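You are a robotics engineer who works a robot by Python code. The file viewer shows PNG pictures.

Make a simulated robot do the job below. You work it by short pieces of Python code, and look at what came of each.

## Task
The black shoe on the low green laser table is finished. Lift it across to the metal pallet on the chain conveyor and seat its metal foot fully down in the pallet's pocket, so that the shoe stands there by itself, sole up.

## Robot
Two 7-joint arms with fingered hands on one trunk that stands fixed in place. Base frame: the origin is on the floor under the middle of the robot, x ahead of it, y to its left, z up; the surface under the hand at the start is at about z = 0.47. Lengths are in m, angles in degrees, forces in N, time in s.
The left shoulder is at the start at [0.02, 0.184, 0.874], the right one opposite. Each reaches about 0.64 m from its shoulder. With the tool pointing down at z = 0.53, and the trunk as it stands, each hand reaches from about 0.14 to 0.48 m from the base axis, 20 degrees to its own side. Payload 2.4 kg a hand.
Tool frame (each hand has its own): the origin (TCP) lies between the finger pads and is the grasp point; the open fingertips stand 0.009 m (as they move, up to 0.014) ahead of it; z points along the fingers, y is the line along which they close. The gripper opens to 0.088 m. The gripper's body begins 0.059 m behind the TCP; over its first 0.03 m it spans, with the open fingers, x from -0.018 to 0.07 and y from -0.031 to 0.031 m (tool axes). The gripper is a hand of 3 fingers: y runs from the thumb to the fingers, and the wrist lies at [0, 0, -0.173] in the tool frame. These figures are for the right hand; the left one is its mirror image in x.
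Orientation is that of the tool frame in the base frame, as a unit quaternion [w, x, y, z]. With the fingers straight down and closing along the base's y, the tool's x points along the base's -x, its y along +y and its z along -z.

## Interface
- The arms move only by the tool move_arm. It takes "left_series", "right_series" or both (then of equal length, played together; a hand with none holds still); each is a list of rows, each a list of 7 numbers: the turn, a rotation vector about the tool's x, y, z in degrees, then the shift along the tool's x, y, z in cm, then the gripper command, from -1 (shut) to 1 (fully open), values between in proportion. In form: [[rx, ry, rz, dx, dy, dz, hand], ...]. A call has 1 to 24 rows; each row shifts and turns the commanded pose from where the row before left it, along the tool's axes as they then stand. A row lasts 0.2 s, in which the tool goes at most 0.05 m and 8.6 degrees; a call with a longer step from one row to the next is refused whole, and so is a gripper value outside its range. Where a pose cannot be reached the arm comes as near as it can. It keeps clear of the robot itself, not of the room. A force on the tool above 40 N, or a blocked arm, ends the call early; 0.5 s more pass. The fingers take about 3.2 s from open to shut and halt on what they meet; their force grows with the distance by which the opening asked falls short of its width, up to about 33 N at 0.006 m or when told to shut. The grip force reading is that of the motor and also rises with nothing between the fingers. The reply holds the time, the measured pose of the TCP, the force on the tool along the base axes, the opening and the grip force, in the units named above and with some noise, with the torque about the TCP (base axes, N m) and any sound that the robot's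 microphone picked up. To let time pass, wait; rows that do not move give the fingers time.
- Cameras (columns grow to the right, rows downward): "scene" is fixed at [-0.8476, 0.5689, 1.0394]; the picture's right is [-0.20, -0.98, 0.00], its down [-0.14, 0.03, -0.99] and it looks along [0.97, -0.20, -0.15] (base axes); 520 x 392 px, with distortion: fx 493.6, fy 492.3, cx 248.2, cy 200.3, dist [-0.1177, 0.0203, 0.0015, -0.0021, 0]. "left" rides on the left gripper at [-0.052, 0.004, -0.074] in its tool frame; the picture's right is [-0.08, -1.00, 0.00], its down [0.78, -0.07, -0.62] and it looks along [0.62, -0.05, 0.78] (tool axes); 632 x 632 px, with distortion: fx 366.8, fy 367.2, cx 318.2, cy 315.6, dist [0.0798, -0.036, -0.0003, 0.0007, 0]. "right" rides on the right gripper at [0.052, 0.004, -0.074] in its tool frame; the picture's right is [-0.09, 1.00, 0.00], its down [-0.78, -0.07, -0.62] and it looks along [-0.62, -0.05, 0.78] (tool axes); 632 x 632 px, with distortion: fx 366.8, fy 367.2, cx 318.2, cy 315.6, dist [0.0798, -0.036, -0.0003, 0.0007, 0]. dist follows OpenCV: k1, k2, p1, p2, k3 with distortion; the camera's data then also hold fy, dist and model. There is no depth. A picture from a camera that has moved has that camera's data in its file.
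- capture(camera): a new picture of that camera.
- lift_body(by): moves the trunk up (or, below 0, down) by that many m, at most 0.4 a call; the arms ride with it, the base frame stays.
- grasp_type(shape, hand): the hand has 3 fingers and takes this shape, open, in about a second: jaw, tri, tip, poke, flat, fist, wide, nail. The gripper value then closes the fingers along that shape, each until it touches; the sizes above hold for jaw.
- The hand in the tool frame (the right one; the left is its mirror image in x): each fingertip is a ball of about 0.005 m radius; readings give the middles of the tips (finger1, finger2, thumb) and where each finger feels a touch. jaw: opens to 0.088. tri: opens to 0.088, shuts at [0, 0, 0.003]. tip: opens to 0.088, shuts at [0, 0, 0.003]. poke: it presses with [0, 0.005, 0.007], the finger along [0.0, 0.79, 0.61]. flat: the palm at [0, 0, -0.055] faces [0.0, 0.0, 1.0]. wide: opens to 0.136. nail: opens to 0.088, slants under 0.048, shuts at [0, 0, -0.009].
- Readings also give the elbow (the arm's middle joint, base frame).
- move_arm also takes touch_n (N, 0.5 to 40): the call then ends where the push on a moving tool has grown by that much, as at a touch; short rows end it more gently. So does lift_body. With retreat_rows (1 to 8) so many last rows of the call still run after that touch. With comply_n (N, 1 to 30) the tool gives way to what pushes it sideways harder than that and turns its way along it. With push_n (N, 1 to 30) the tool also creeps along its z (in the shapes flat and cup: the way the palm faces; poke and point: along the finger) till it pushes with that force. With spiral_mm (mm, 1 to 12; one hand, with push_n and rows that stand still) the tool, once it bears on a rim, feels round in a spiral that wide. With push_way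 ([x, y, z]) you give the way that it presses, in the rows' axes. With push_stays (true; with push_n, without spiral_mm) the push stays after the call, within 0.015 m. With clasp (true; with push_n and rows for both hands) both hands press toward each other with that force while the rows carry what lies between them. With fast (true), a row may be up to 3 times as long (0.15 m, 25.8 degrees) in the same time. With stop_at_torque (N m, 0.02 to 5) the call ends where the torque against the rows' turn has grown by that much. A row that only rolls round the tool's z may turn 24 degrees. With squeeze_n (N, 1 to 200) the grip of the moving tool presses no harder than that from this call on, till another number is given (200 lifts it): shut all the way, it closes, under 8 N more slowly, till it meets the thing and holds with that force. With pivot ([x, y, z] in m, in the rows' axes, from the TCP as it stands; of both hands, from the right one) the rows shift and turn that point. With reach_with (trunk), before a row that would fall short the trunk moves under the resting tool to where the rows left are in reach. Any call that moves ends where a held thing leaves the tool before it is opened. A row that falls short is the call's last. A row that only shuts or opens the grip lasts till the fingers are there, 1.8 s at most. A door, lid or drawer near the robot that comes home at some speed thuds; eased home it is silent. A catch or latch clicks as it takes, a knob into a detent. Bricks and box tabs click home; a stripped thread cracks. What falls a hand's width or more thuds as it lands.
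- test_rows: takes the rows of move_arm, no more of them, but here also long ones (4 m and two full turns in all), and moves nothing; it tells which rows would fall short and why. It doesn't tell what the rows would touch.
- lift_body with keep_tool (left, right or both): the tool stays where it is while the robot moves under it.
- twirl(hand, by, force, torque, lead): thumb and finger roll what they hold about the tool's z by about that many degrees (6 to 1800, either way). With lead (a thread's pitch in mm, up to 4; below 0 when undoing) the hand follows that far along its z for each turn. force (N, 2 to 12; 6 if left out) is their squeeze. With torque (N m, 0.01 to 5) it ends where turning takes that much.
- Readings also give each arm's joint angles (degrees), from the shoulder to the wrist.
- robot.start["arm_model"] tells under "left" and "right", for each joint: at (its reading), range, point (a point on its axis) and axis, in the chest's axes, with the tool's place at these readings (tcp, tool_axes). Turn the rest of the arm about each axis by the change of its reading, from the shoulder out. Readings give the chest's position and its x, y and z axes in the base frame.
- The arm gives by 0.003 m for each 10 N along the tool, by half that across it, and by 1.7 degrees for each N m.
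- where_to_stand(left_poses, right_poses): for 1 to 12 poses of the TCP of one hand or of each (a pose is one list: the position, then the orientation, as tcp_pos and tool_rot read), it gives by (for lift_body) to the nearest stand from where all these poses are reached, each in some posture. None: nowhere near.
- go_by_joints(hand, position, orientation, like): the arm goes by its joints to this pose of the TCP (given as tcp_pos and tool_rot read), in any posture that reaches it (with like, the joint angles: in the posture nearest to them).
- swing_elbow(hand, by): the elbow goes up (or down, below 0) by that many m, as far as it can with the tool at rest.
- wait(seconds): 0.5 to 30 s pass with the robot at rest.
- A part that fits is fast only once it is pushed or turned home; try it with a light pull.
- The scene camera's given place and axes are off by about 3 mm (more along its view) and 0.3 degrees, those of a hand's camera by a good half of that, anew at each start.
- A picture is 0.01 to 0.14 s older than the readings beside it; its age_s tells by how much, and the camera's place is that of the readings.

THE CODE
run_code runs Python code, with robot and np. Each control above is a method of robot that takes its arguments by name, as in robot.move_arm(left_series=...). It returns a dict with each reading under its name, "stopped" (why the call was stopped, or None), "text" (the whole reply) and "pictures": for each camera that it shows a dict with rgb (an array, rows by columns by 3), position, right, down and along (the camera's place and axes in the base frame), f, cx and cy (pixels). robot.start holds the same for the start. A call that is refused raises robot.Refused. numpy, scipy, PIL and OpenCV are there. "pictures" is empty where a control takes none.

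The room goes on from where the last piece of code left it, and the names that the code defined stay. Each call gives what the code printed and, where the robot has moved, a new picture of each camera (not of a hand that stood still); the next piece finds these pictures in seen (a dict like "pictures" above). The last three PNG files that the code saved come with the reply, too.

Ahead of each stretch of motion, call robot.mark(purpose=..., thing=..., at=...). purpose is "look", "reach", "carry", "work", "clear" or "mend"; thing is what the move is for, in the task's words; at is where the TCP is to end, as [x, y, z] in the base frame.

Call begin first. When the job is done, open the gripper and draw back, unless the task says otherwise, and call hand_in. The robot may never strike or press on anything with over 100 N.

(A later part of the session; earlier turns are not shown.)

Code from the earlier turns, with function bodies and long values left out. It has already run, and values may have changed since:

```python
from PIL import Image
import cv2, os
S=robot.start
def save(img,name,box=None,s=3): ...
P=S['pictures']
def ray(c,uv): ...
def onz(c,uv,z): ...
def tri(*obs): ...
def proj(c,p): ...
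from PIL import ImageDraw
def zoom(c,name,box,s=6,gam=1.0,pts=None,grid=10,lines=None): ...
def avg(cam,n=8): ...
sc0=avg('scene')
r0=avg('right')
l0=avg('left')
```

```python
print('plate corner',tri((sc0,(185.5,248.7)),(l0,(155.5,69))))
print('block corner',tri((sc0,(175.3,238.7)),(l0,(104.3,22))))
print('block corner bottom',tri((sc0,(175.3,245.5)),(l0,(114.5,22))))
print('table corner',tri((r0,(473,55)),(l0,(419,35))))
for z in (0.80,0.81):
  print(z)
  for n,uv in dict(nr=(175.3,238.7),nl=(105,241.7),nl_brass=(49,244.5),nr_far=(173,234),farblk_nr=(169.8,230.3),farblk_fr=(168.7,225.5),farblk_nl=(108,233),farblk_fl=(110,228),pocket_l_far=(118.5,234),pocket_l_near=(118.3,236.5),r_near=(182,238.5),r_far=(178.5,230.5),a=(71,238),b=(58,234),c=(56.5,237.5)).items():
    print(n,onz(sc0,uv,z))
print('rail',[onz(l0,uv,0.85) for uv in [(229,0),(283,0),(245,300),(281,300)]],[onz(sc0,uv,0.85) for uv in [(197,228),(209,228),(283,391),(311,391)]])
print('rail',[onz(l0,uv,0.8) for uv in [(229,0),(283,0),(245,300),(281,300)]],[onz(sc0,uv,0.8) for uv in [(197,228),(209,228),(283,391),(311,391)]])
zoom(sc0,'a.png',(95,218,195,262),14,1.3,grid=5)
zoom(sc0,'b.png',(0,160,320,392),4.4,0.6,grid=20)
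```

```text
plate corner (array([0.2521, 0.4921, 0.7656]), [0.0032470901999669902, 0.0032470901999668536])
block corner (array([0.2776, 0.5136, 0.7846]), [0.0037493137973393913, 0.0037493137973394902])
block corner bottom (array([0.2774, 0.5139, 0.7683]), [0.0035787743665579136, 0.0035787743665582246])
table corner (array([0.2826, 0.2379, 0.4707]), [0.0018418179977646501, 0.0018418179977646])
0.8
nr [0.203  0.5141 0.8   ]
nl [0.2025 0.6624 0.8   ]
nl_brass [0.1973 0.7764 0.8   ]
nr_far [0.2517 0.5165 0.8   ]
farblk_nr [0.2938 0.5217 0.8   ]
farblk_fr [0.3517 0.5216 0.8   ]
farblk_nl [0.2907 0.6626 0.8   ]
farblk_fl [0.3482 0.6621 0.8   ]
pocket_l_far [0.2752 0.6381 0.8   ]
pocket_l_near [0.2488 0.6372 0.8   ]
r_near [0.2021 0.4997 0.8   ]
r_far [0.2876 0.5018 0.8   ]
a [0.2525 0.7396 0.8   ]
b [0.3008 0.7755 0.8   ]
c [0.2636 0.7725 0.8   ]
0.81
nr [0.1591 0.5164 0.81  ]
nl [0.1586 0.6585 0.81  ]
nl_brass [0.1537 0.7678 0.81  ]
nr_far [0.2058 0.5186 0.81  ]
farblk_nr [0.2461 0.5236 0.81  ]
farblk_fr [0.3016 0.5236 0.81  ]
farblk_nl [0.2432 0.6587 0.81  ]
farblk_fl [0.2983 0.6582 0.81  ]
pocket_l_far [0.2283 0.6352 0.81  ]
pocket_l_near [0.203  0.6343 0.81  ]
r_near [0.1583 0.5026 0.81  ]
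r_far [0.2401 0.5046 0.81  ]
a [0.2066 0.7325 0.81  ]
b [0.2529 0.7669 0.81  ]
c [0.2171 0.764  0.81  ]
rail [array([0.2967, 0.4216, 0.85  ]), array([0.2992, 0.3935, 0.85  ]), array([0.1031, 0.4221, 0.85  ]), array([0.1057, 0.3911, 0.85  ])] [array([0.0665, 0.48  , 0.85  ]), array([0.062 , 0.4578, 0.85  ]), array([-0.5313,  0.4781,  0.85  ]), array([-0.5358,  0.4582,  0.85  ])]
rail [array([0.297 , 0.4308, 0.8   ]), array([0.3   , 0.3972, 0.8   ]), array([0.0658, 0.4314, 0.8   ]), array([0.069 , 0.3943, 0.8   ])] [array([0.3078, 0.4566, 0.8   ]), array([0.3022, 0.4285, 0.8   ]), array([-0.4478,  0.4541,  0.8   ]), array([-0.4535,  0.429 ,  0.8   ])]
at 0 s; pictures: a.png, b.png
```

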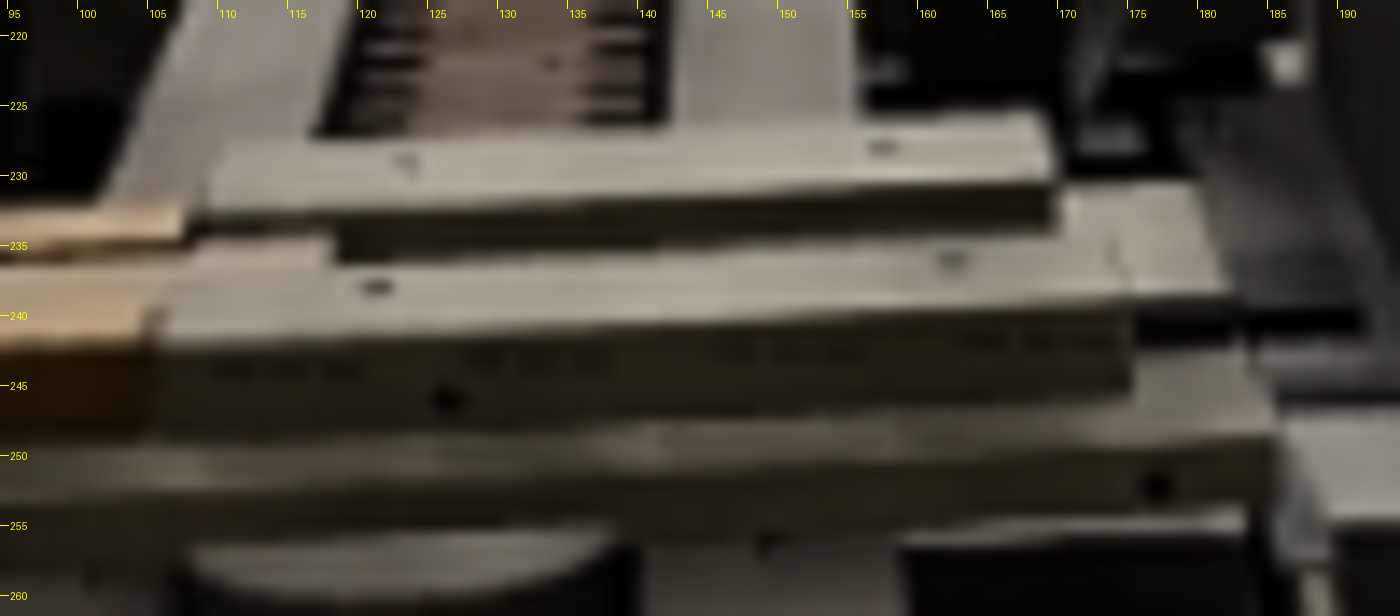

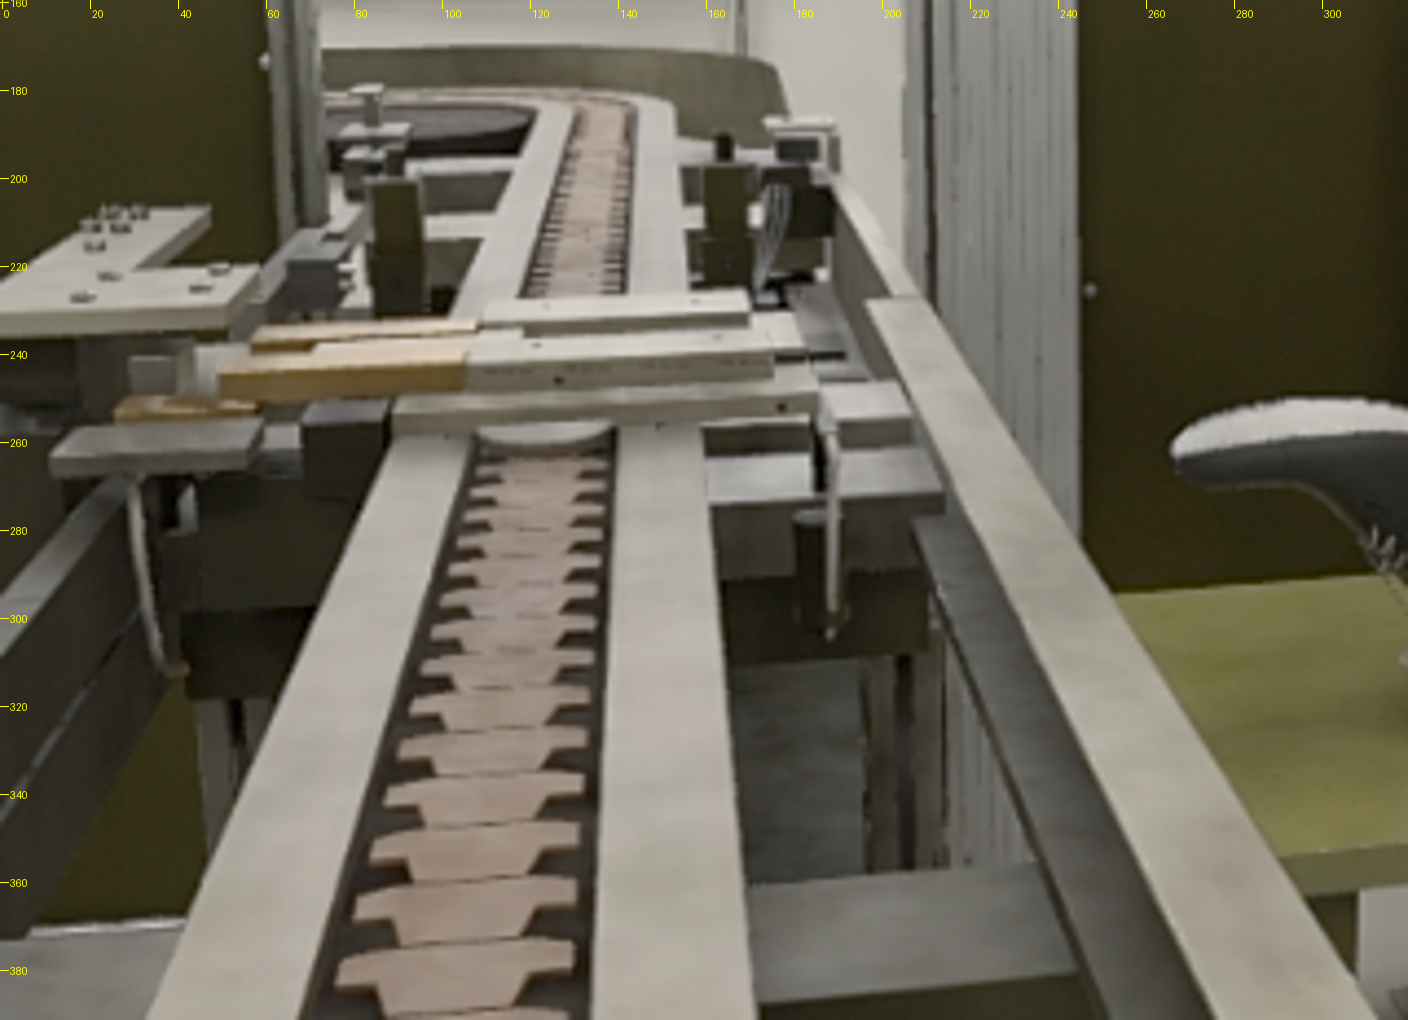

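```python
from scipy.spatial.transform import Rotation as Ro
def Rq(q): return Ro.from_quat([q[1],q[2],q[3],q[0]])
def qR(R):
    q=R.as_quat(); return [float(q[3]),float(q[0]),float(q[1]),float(q[2])]
zoom(sc0,'a.png',(205,70,275,140),14,0.7,grid=5)
Rl=Rq(S['left_tool_rot']);pl=np.array(S['left_tcp_pos'])
def ontoolx(c,uv,x,p=pl,R=Rl):
    o,d=ray(c,uv);o=R.inv().apply(o-p);d=R.inv().apply(d);return o+d*(x-o[0])/d[0]
for n,uv,x in [('f1 dist',(67,250),-0.0145),('f1 mid',(45,327),-0.016),('th dist',(550,315),-0.007),('th mid',(562,388),-0.008),('f1 tip',(95,240),-0.008),('th tip',(525,300),0)]:
    print(n,ontoolx(l0,uv,x))
print(proj(l0,pl+Rl.apply(S['left_fingertips'])))
z=0.784
for n,uv in dict(nr=(175.3,238.7),nl=(105,241.7),nr_far=(173,234),farblk_nr=(169.8,230.3),farblk_fr=(168.7,225.5),farblk_nl=(108,233),pocket_l_far=(118.5,234),pocket_l_near=(118.3,236.5),r_near=(182,238.5),r_far=(178.5,230.5)).items():
    print(n,onz(sc0,uv,z))
R0=Ro.from_matrix(np.array([[0,1,0],[1,0,0],[0,0,-1]]).T)
def lean(a,b=0): return Ro.from_euler('x',a,degrees=True)*Ro.from_euler('y',-b,degrees=True)*R0
for a in (0,10,15,20,25,30,40):
  for b in (0,8):
    R=lean(a,b)
    out=[]
    for p in ([0.45,0.06,0.645],[0.35,0.575,0.945],[0.35,0.595,0.945]):
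        r=robot.where_to_stand(left_poses=[list(p)+qR(R)])
        out.append(r.get('by',r['text']))
    print(a,b,R.apply([0,0,1]),out)
print(r)
```

```text
f1 dist [-0.0145  0.0451 -0.014 ]
f1 mid [-0.016   0.036  -0.0366]
th dist [-0.007  -0.0499 -0.0137]
th mid [-0.008  -0.0407 -0.0348]
f1 tip [-0.008   0.0493  0.002 ]
th tip [ 0.     -0.0546  0.0017]
[[101.7889 237.5198]
 [117.7417 295.684 ]
 [506.2193 296.2971]]
nr [0.2732 0.5104 0.784 ]
nl [0.2726 0.6686 0.784 ]
nr_far [0.3252 0.5129 0.784 ]
farblk_nr [0.3701 0.5185 0.784 ]
farblk_fr [0.4318 0.5185 0.784 ]
farblk_nl [0.3668 0.6688 0.784 ]
pocket_l_far [0.3503 0.6428 0.784 ]
pocket_l_near [0.3221 0.6417 0.784 ]
r_near [0.2723 0.4951 0.784 ]
r_far [0.3634 0.4973 0.784 ]
0 0 [ 0.  0. -1.] [None, None, None]
0 8 [ 0.1392  0.     -0.9903] [0.0, None, None]
10 0 [ 0.      0.1736 -0.9848] [None, None, None]
10 8 [ 0.1392  0.172  -0.9752] [0.0, None, None]
15 0 [ 0.      0.2588 -0.9659] [None, None, None]
15 8 [ 0.1392  0.2563 -0.9565] [None, None, None]
20 0 [ 0.      0.342  -0.9397] [None, None, None]
20 8 [ 0.1392  0.3387 -0.9305] [None, None, None]
25 0 [ 0.      0.4226 -0.9063] [None, None, None]
25 8 [ 0.1392  0.4185 -0.8975] [None, None, None]
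30 0 [ 0.     0.5   -0.866] [None, None, None]
30 8 [ 0.1392  0.4951 -0.8576] [None, 0.2, None]
40 0 [ 0.      0.6428 -0.766 ] [None, 0.2, None]
40 8 [ 0.1392  0.6365 -0.7586] [None, 0.2, 0.2]
{'stopped': None, 'text': 'by: 0.2', 'by': 0.2, 'pictures': {}}
at 0 s; pictures: scene, a.png
```

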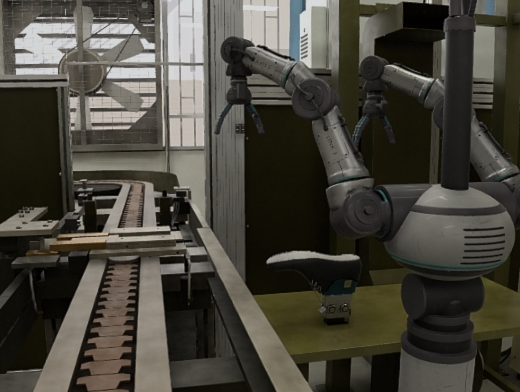

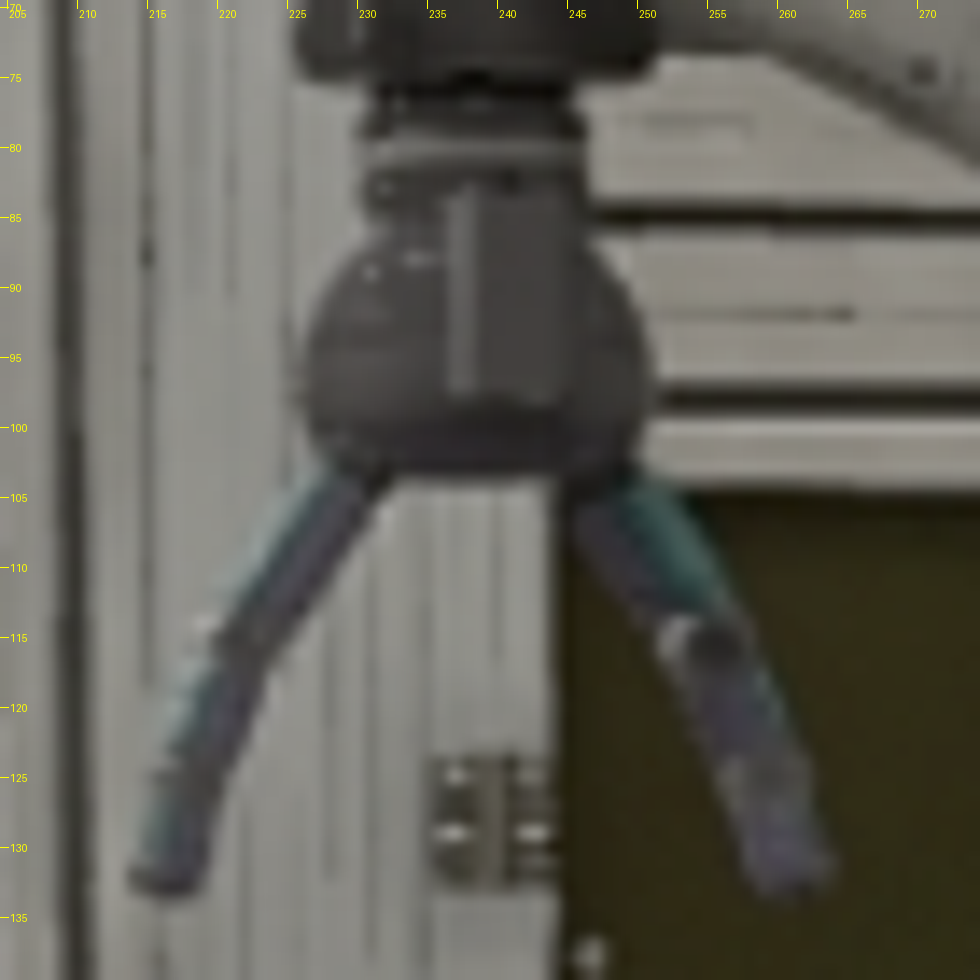

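```python
from scipy.spatial.transform import Slerp
from scipy.optimize import least_squares
AM=S['arm_model']['left']
def fk(q,chest=(0,0,0.8732),full=False):
    R=Ro.identity();t=np.zeros(3);pts=[]
    for i in range(7):
        a=np.array(AM['axis'][i]);p=np.array(AM['point'][i])
        pts.append(R.apply(p)+t+chest)
        r=Ro.from_rotvec(a/np.linalg.norm(a)*np.radians(q[i]-AM['at'][i]))
        t=t+R.apply(p-r.apply(p));R=R*r
    P_=R.apply(AM['tcp'])+t+chest;Rt=R*Ro.from_matrix(np.array(AM['tool_axes']).T)
    return (P_,Rt,pts) if full else (P_,Rt)
for e in (2,10,15,20,30,40,50):
    q=list(AM['at']);q[3]=e;_,_,pts=fk(q,full=True);print(e,np.linalg.norm(pts[5]-pts[1]))
def rows_from(p,R,poses,g):
    rows=[];gs=g if hasattr(g,'__len__') else [g]*len(poses)
    for (p2,R2),gg in zip(poses,gs):
        rows.append([float(x) for x in list((R.inv()*R2).as_rotvec(degrees=True))+list(100*R.inv().apply(np.array(p2)-p))+[gg]])
        p,R=np.array(p2),R2
    return rows
def line(p,R,p2,R2,n=None,ds=0.04,da=8.4):
    p=np.array(p,float);p2=np.array(p2,float)
    if n is None: n=int(max(1,np.ceil(np.linalg.norm(p2-p)/ds),np.ceil(np.degrees((R.inv()*R2).magnitude())/da)))
    sl=Slerp([0,1],Ro.concatenate([R,R2]))
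    return [(p+(p2-p)*i/n,sl(i/n)) for i in range(1,n+1)]
def pose(r): return np.array(r['left_tcp_pos']),Rq(r['left_tool_rot'])
def show(r):
    print('stopped:',r['stopped'])
    print('\n'.join(l for l in r['text'].split('\n') if not l.startswith('right_') and not l.startswith('chest axes')))
camT={k:Rl.inv().apply(l0[k]) for k in ('right','down','along')};camT['position']=Rl.inv().apply(l0['position']-pl)
def camat(p,R):
    c=dict(l0)
    for k in ('right','down','along'): c[k]=R.apply(camT[k])
    c['position']=np.array(p)+R.apply(camT['position']);return c
R1=Ro.from_euler('z',-75,degrees=True)*Rl;p1=[0.305,0.355,0.985]
print(proj(camat(p1,R1),np.array([[0.275,0.51,0.784],[0.43,0.51,0.784],[0.43,0.67,0.784],[0.275,0.67,0.784],[0.35,0.58,0.784]])))
rows1=rows_from(pl,Rl,line(pl,Rl,p1,R1),1)
print(len(rows1),robot.test_rows(left_series=rows1))
for a,b in [(-30,0),(-35,0),(22,8),(25,8),(20,5),(0,0)]:
    Rg=lean(a,b)
    rr=rows_from(pl,Rl,[(p1,R1),([0.44,0.08,0.74],Rg),([0.448,0.06,0.643],Rg)],1)
    print(a,b,robot.test_rows(left_series=rr)['text'])
```

```text
2 0.46074567232967695
10 0.46272784126210154
15 0.46282385451724695
20 0.46204023514059195
30 0.4578417729167248
40 0.45016456228969787
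50 0.4390673299139144
[[290.3715 305.9061]
 [112.1644 255.1593]
 [109.5289 377.9431]
 [250.5286 407.2214]
 [198.0104 338.0729]]
9 {'stopped': None, 'text': 'every row is in reach\nleft fingertips at the last pose, as now bent (base frame): [[0.354, 0.36, 0.983], [0.349, 0.375, 0.983], [0.256, 0.342, 0.983]]', 'every row is in reach': '', 'left fingertips at the last pose, as now bent (base frame)': [[0.354, 0.36, 0.983], [0.349, 0.375, 0.983], [0.256, 0.342, 0.983]], 'pictures': {}}
-30 0 every row is in reach
left fingertips at the last pose, as now bent (base frame): [[0.496, 0.051, 0.645], [0.496, 0.065, 0.637], [0.397, 0.058, 0.641]]
-35 0 every row is in reach
left fingertips at the last pose, as now bent (base frame): [[0.496, 0.051, 0.646], [0.496, 0.064, 0.637], [0.397, 0.058, 0.641]]
22 8 left hand would fall short: row 2 (row 2: the arm would meet the other arm; short by 0.093 m and 7.0 degrees; another posture of the arm reaches the last pose; with reach_with the robot looks for a place from which the rows are in reach)
left fingertips at the last pose, as now bent (base frame): [[0.495, 0.051, 0.644], [0.495, 0.065, 0.65], [0.397, 0.063, 0.635]]
25 8 left hand would fall short: row 2 (row 2: the arm would meet the other arm; short by 0.103 m and 8.0 degrees; another posture of the arm reaches the last pose; with reach_with the robot looks for a place from which the rows are in reach)
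left fingertips at the last pose, as now bent (base frame): [[0.496, 0.051, 0.644], [0.496, 0.065, 0.651], [0.397, 0.064, 0.635]]
20 5 left hand would fall short: row 2 (row 2: the arm would meet the other arm; short by 0.084 m and 5.0 degrees; another posture of the arm reaches the last pose; with reach_with the robot looks for a place from which the rows are in reach)
left fingertips at the last pose, as now bent (base frame): [[0.496, 0.052, 0.642], [0.496, 0.067, 0.648], [0.397, 0.062, 0.637]]
0 0 every row is in reach
left fingertips at the last pose, as now bent (base frame): [[0.496, 0.052, 0.641], [0.496, 0.068, 0.641], [0.397, 0.06, 0.641]]
at 0 s; pictures: scene
```

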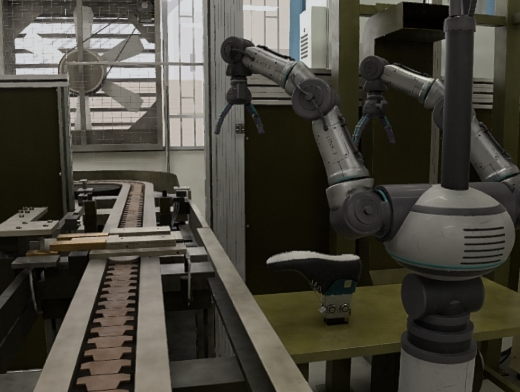

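```python
robot.mark(purpose="reach",thing="black shoe",at=[0.448,0.06,0.643])
R1=Ro.from_euler('z',-83,degrees=True)*Rl;p1=np.array([0.315,0.345,0.98])
r=robot.move_arm(left_series=rows_from(pl,Rl,line(pl,Rl,p1,R1),1));show(r)
l1=avg('left')
zoom(l1,'a.png',(120,230,400,440),5,0.9)
```

```text
stopped: None
time_s: 2.5
left_tcp_pos: [0.3152, 0.3441, 0.9812]
left_tool_rot: [-0.001, 0.662, 0.749, 0.001]
left_contact_force: [-0.3, 0.8, -0.7]
left_torque: [0.01, -0.03, 0.03]
left_gripper_width: 0.0878
left_grip_force: 0.1
left_shape: jaw
left_fingertips: [[-0.008, 0.0485, 0.0034], [0.0081, 0.0489, 0.003], [-0.0004, -0.0499, 0.0023]]
left_joint angles: [157.2, 11.3, -27.1, 51.4, 0.8, -103.2, -22.1]
left_elbow: [0.1306, 0.2459, 1.0794]
left joints allow a turn about the tool's z of: [170.0, -220.0]
trunk travel left (down, up): [-0.087, 0.743]
chest position: [0.0002, -0.0002, 0.8732]
at 2 s; pictures: scene, left, a.png
```

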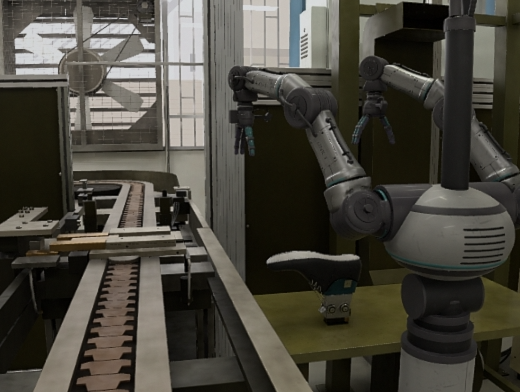

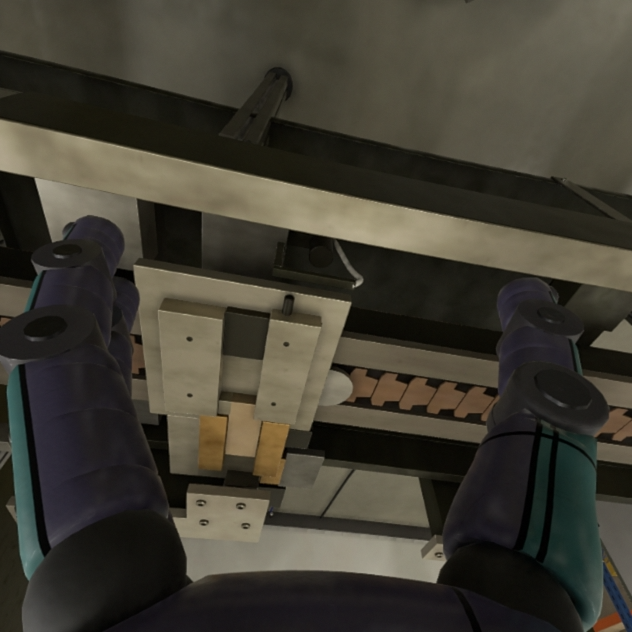

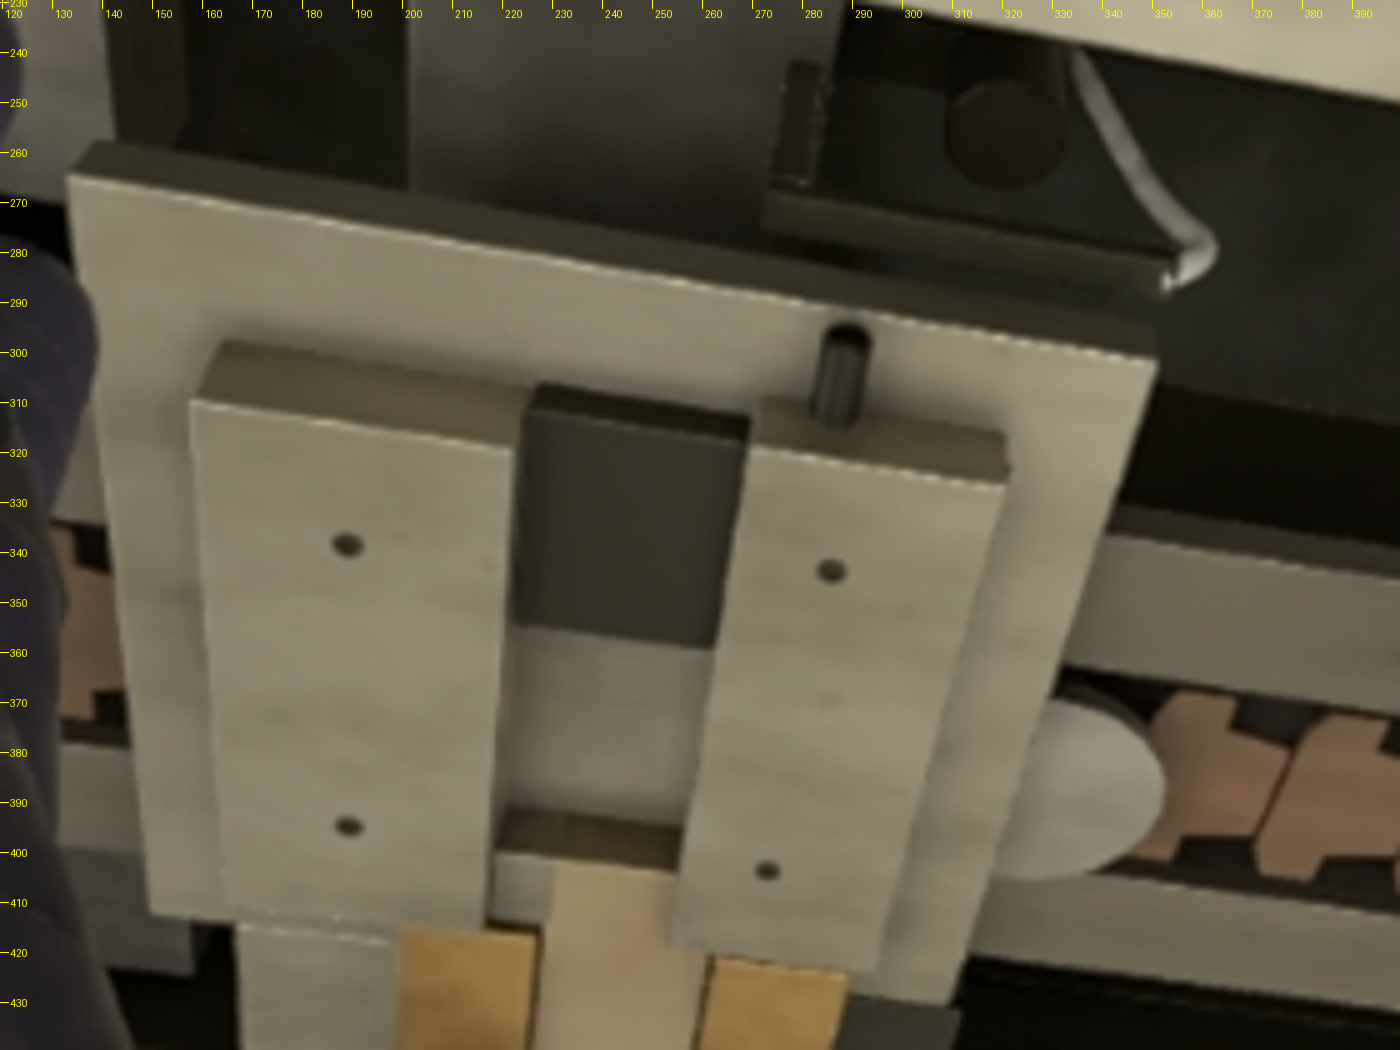

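```python
print('plate corner',tri((l1,(350.8,302)),(l0,(155.5,69))))
print('block corner',tri((l1,(320.5,326.5)),(l0,(104.3,22))))
print('block corner bottom',tri((l1,(320.5,315.7)),(l0,(114.5,22))))
for a,b in [((189,338.5),(157.6,228)),((285.8,343.6),(162.6,236.2)),((189.3,394.7),(123.4,229)),((273,403.6),(121.4,238))]:
    print('hole',tri((l1,a),(sc0,b)),onz(l1,a,0.784))
zt=0.784;zb=0.767
for n,uv,z in [('farblk out',(157.8,309.5),zt),('farblk in near',(222,319.3),zt),('farblk in far',(216.5,414.5),zt),('nearblk in near',(269.8,319),zt),('nearblk in far',(253.5,419),zt),('nearblk out',(320.5,326.5),zt),('nearblk out far',(294.5,423.5),zt),
   ('stop top l',(218.5,399.7),zt),('stop top r',(255,403.8),zt),('stop bot l',(221,391),zb),('stop bot r',(256.5,395),zb),('dark bot l',(227,305.5),zb),('dark top l',(224.5,311.3),0.776),('dark far l',(222.5,354),0.776),('dark far r',(262.5,359.5),0.776),('farblk bot',(164,297.3),zb)]:
    print(n,onz(l1,uv,z))
print('rail',[onz(l1,uv,0.79) for uv in [(0,120),(0,170),(631,247),(631,291)]])
zoom(l1,'a.png',(200,295,290,425),9,0.8,grid=5)
zoom(l1,'b.png',(140,380,350,560),6,0.7,grid=10)
```

```text
plate corner (array([0.2515, 0.4944, 0.7673]), [0.001251452662914768, 0.0012514526629148317])
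block corner (array([0.2768, 0.5177, 0.7836]), [0.001252812565611775, 0.0012528125656117222])
block corner bottom (array([0.2766, 0.5183, 0.7659]), [0.001222393193908085, 0.0012223931939081007])
hole (array([0.3974, 0.5502, 0.788 ]), [0.0033366925656532456, 0.0033366925656533133]) [0.3997 0.5588 0.784 ]
hole (array([0.305 , 0.5404, 0.7861]), [0.0027867330242578397, 0.0027867330242577213]) [0.3052 0.5461 0.784 ]
hole (array([0.3972, 0.6348, 0.7888]), [0.00298118324188891, 0.0029811832418889165]) [0.3996 0.6459 0.784 ]
hole (array([0.3051, 0.6355, 0.7862]), [0.0029665044110407145, 0.002966504411040658]) [0.3052 0.6432 0.784 ]
farblk out [0.4272 0.5276 0.784 ]
farblk in near [0.3693 0.5274 0.784 ]
farblk in far [0.3683 0.6767 0.784 ]
nearblk in near [0.325  0.5177 0.784 ]
nearblk in far [0.3244 0.6769 0.784 ]
nearblk out [0.2757 0.5169 0.784 ]
nearblk out far [0.2742 0.6759 0.784 ]
stop top l [0.3672 0.6485 0.784 ]
stop top r [0.3256 0.6477 0.784 ]
stop bot l [0.3677 0.654  0.767 ]
stop bot r [0.3256 0.653  0.767 ]
dark bot l [0.3681 0.5235 0.767 ]
dark top l [0.3687 0.5238 0.776 ]
dark far l [0.3678 0.5821 0.776 ]
dark far r [0.3256 0.5818 0.776 ]
farblk bot [0.427 0.526 0.767]
rail [array([0.511 , 0.3864, 0.79  ]), array([0.5206, 0.4199, 0.79  ]), array([0.0574, 0.3823, 0.79  ]), array([0.0277, 0.4186, 0.79  ])]
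at 2 s; pictures: a.png, b.png
```

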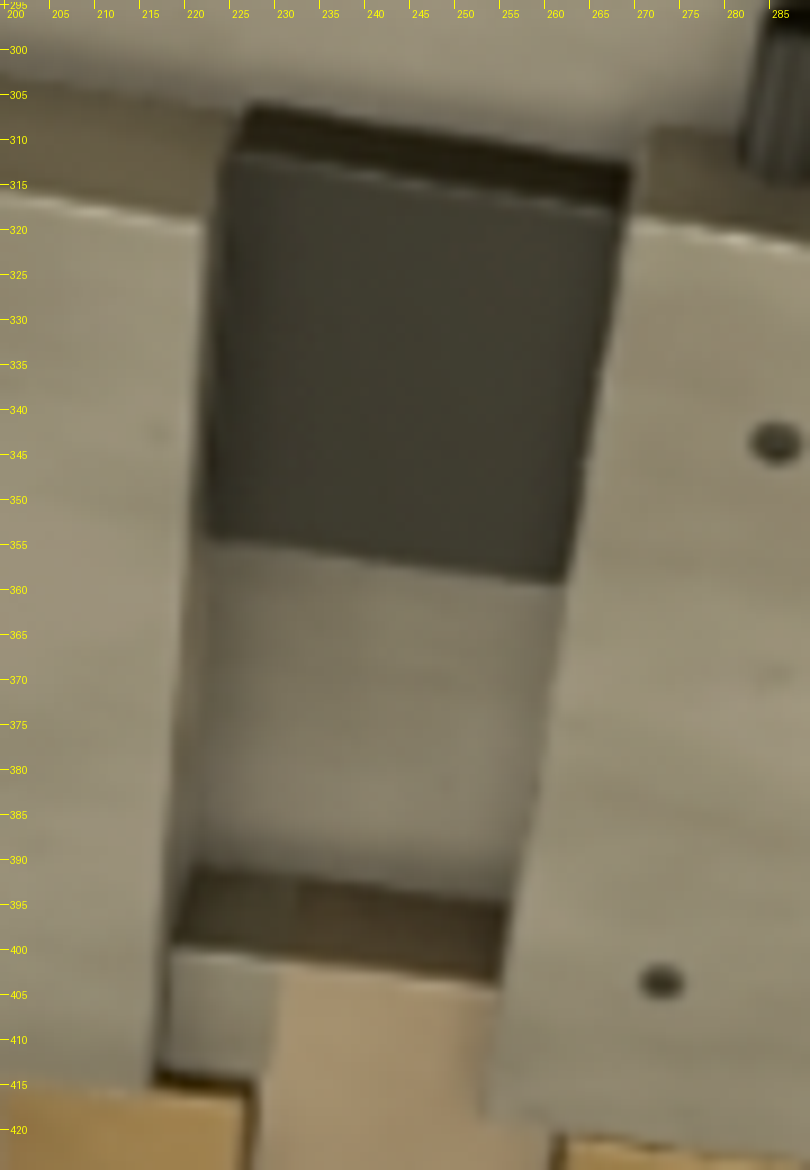

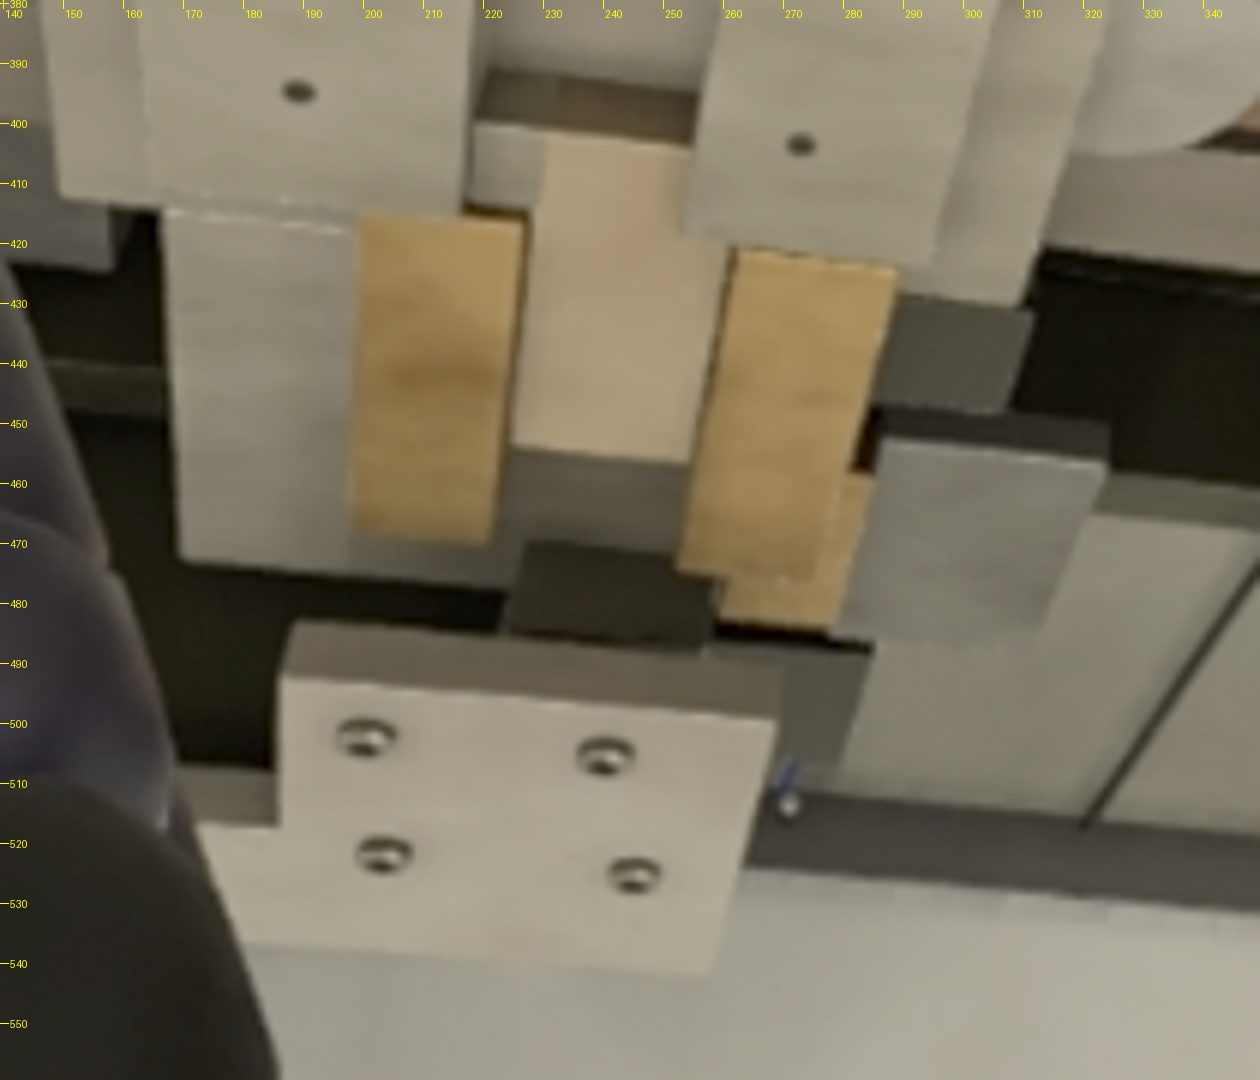

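```python
pc,Rc=pose(r)
def Rz(a): return Ro.from_euler('z',a,degrees=True)
for a in (-38,-40,-42):
    Rg=lean(a,0)
    seq=[([0.355,0.21,0.86],Rg),([0.448,0.10,0.70],Rg),([0.448,0.06,0.647],Rg),
         ([0.47,0.16,0.76],Rz(40)*Rg),([0.49,0.36,0.81],Rz(100)*Rg),([0.42,0.53,0.81],Rz(150)*Rg),([0.347,0.603,0.79],Rz(180)*Rg),([0.347,0.603,0.744],Rz(180)*Rg),([0.352,0.61,0.74],Rz(180)*Rg)]
    print(a,robot.test_rows(left_series=rows_from(pc,Rc,seq,1))['text'])
    for p,R in seq:
        w=np.array(p)+R.apply([0,0,-0.173]);print(w,np.linalg.norm(w-[0.02,0.184,0.874]).round(3))
Rg=lean(-40,0)
c=camat([0.355,0.21,0.86],Rg)
print(c['position'],proj(c,np.array([[0.428,0.079,0.47],[0.428,0.0135,0.47],[0.44,-0.02,0.668],[0.444,0.257,0.668],[0.413,0.16,0.67],[0.2826,0.238,0.47]])))
```

```text
-38 every row is in reach
left fingertips at the last pose, as now bent (base frame): [[0.302, 0.618, 0.742], [0.302, 0.606, 0.732], [0.401, 0.612, 0.737]]
[0.355  0.3165 0.9963] 0.38
[0.448  0.2065 0.8363] 0.43
[0.448  0.1665 0.7833] 0.438
[0.4015 0.2416 0.8963] 0.387
[0.3851 0.3415 0.9463] 0.404
[0.3667 0.4378 0.9463] 0.436
[0.347  0.4965 0.9263] 0.455
[0.347  0.4965 0.8803] 0.452
[0.352  0.5035 0.8763] 0.461
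-40 every row is in reach
left fingertips at the last pose, as now bent (base frame): [[0.302, 0.618, 0.742], [0.302, 0.606, 0.732], [0.401, 0.612, 0.737]]
[0.355  0.3212 0.9925] 0.381
[0.448  0.2112 0.8325] 0.431
[0.448  0.1712 0.7795] 0.438
[0.3985 0.2452 0.8925] 0.384
[0.3805 0.3407 0.9425] 0.399
[0.3644 0.4337 0.9425] 0.431
[0.347  0.4918 0.9225] 0.452
[0.347  0.4918 0.8765] 0.449
[0.352  0.4988 0.8725] 0.458
-42 every row is in reach
left fingertips at the last pose, as now bent (base frame): [[0.302, 0.618, 0.742], [0.302, 0.606, 0.732], [0.401, 0.612, 0.737]]
[0.355  0.3258 0.9886] 0.381
[0.448  0.2158 0.8286] 0.432
[0.448  0.1758 0.7756] 0.439
[0.3956 0.2487 0.8886] 0.381
[0.376  0.3399 0.9386] 0.394
[0.3621 0.4297 0.9386] 0.426
[0.347  0.4872 0.9186] 0.448
[0.347  0.4872 0.8726] 0.446
[0.352  0.4942 0.8686] 0.454
[0.3572 0.2189 0.9507] [[251.3934 214.0551]
 [254.4712 163.3585]
 [208.376   -1.3618]
 [179.2374 368.8358]
 [230.1408 242.5502]
 [354.7161 343.2092]]
at 2 s; pictures: scene
```

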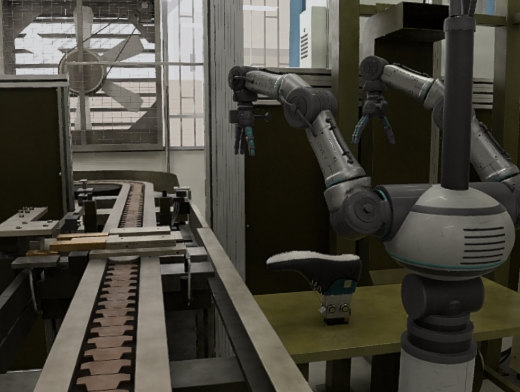

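```python
rd1=r
Rg=lean(-42,0);p2=np.array([0.37,0.19,0.835])
rows=rows_from(p1,R1,line(p1,R1,p2,Rg,n=7),1)
print(robot.test_rows(left_series=rows)['text'])
r=robot.move_arm(left_series=rows);show(r);rd2=r
l2=avg('left');r2=avg('right')
zoom(l2,'a.png',(100,0,400,440),3,0.8,grid=20)
```

```text
every row is in reach
left fingertips at the last pose, as now bent (base frame): [[0.418, 0.182, 0.839], [0.418, 0.194, 0.829], [0.319, 0.188, 0.834]]
stopped: None
time_s: 4.4
left_tcp_pos: [0.3686, 0.1884, 0.8373]
left_tool_rot: [0.252, 0.661, 0.66, -0.254]
left_contact_force: [-0.6, -0.5, 0.3]
left_torque: [-0.02, 0.0, 0.01]
left_gripper_width: 0.0878
left_grip_force: 0.0
left_shape: jaw
left_fingertips: [[-0.008, 0.0485, 0.0034], [0.0081, 0.0489, 0.003], [-0.0004, -0.0499, 0.0023]]
left_joint angles: [146.9, 18.7, -6.4, 83.2, 29.4, -75.2, -25.9]
left_elbow: [0.1657, 0.2651, 1.0462]
left joints allow a turn about the tool's z of: [190.0, -220.0]
trunk travel left (down, up): [-0.087, 0.743]
chest position: [0.0009, -0.0004, 0.8724]
at 4 s; pictures: scene, left, a.png
```

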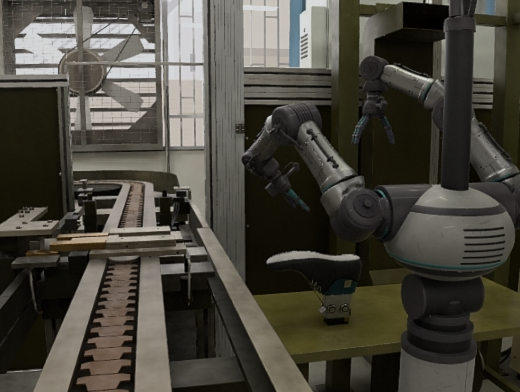

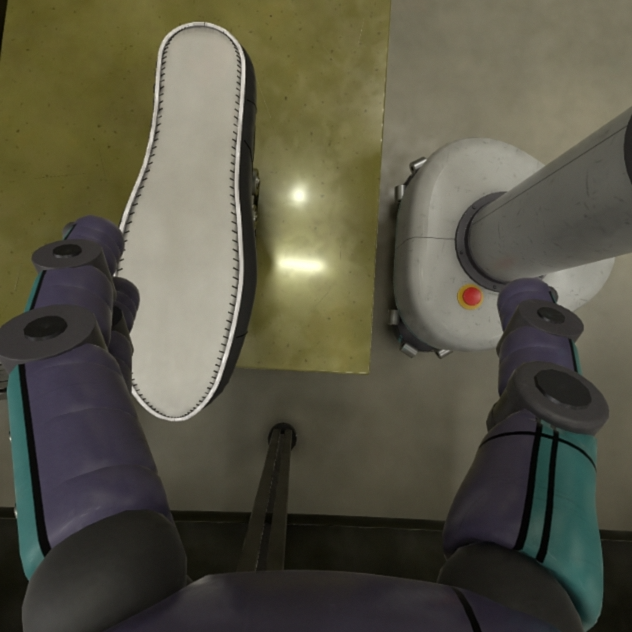

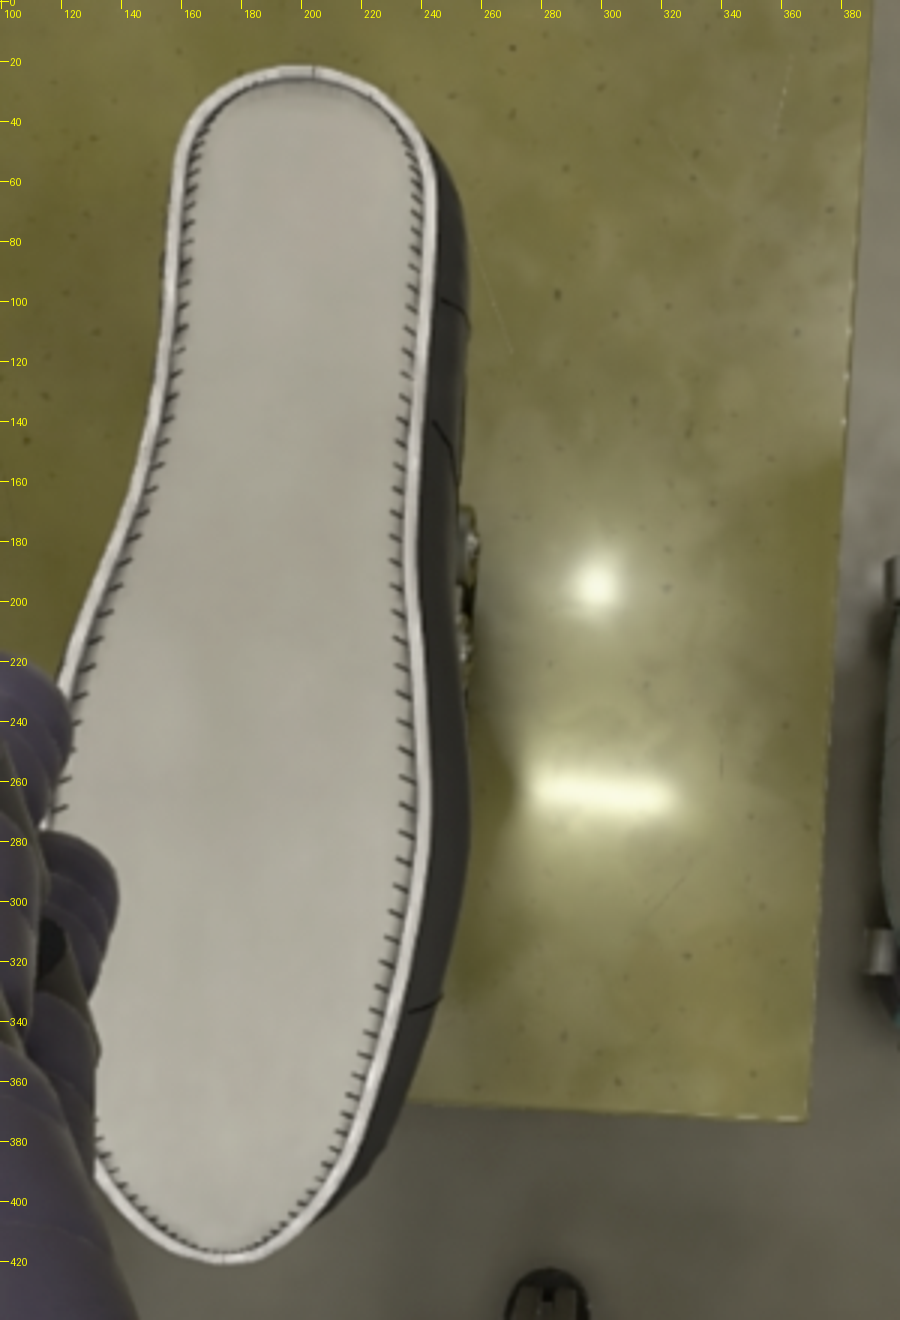

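```python
def sheet(items,name,h=14,s=12,cols=4,gam=0.7):
    W=2*h*s;rows=-(-len(items)//cols);im=Image.new('RGB',(W*cols,W*rows))
    for i,(c,(u,v)) in enumerate(items):
        u0,v0=int(round(u)),int(round(v))
        zoom(c,'/tmp/t.png',(u0-h,v0-h,u0+h,v0+h),s,gam,pts=[(u,v)],grid=5)
        im.paste(Image.open('/tmp/t.png'),((i%cols)*W,(i//cols)*W))
    im.save(name)
sheet([(r0,(473,55)),(l0,(419,35)),(l2,(368,373.5)),(l0,(433,168)),(l2,(471,297)),(l0,(155.5,69)),(l1,(350.8,302)),(l0,(104.3,22)),(l1,(320.5,326.5)),(r0,(492,85)),(l1,(278,83)),(l2,(282,437))],'a.png')
zoom(l2,'b.png',(230,155,280,245),12,0.6,grid=5)
zoom(r0,'c.png',(300,170,385,220),16,0.7,grid=5)
```

```text
at 4 s; pictures: a.png, b.png, c.png
```

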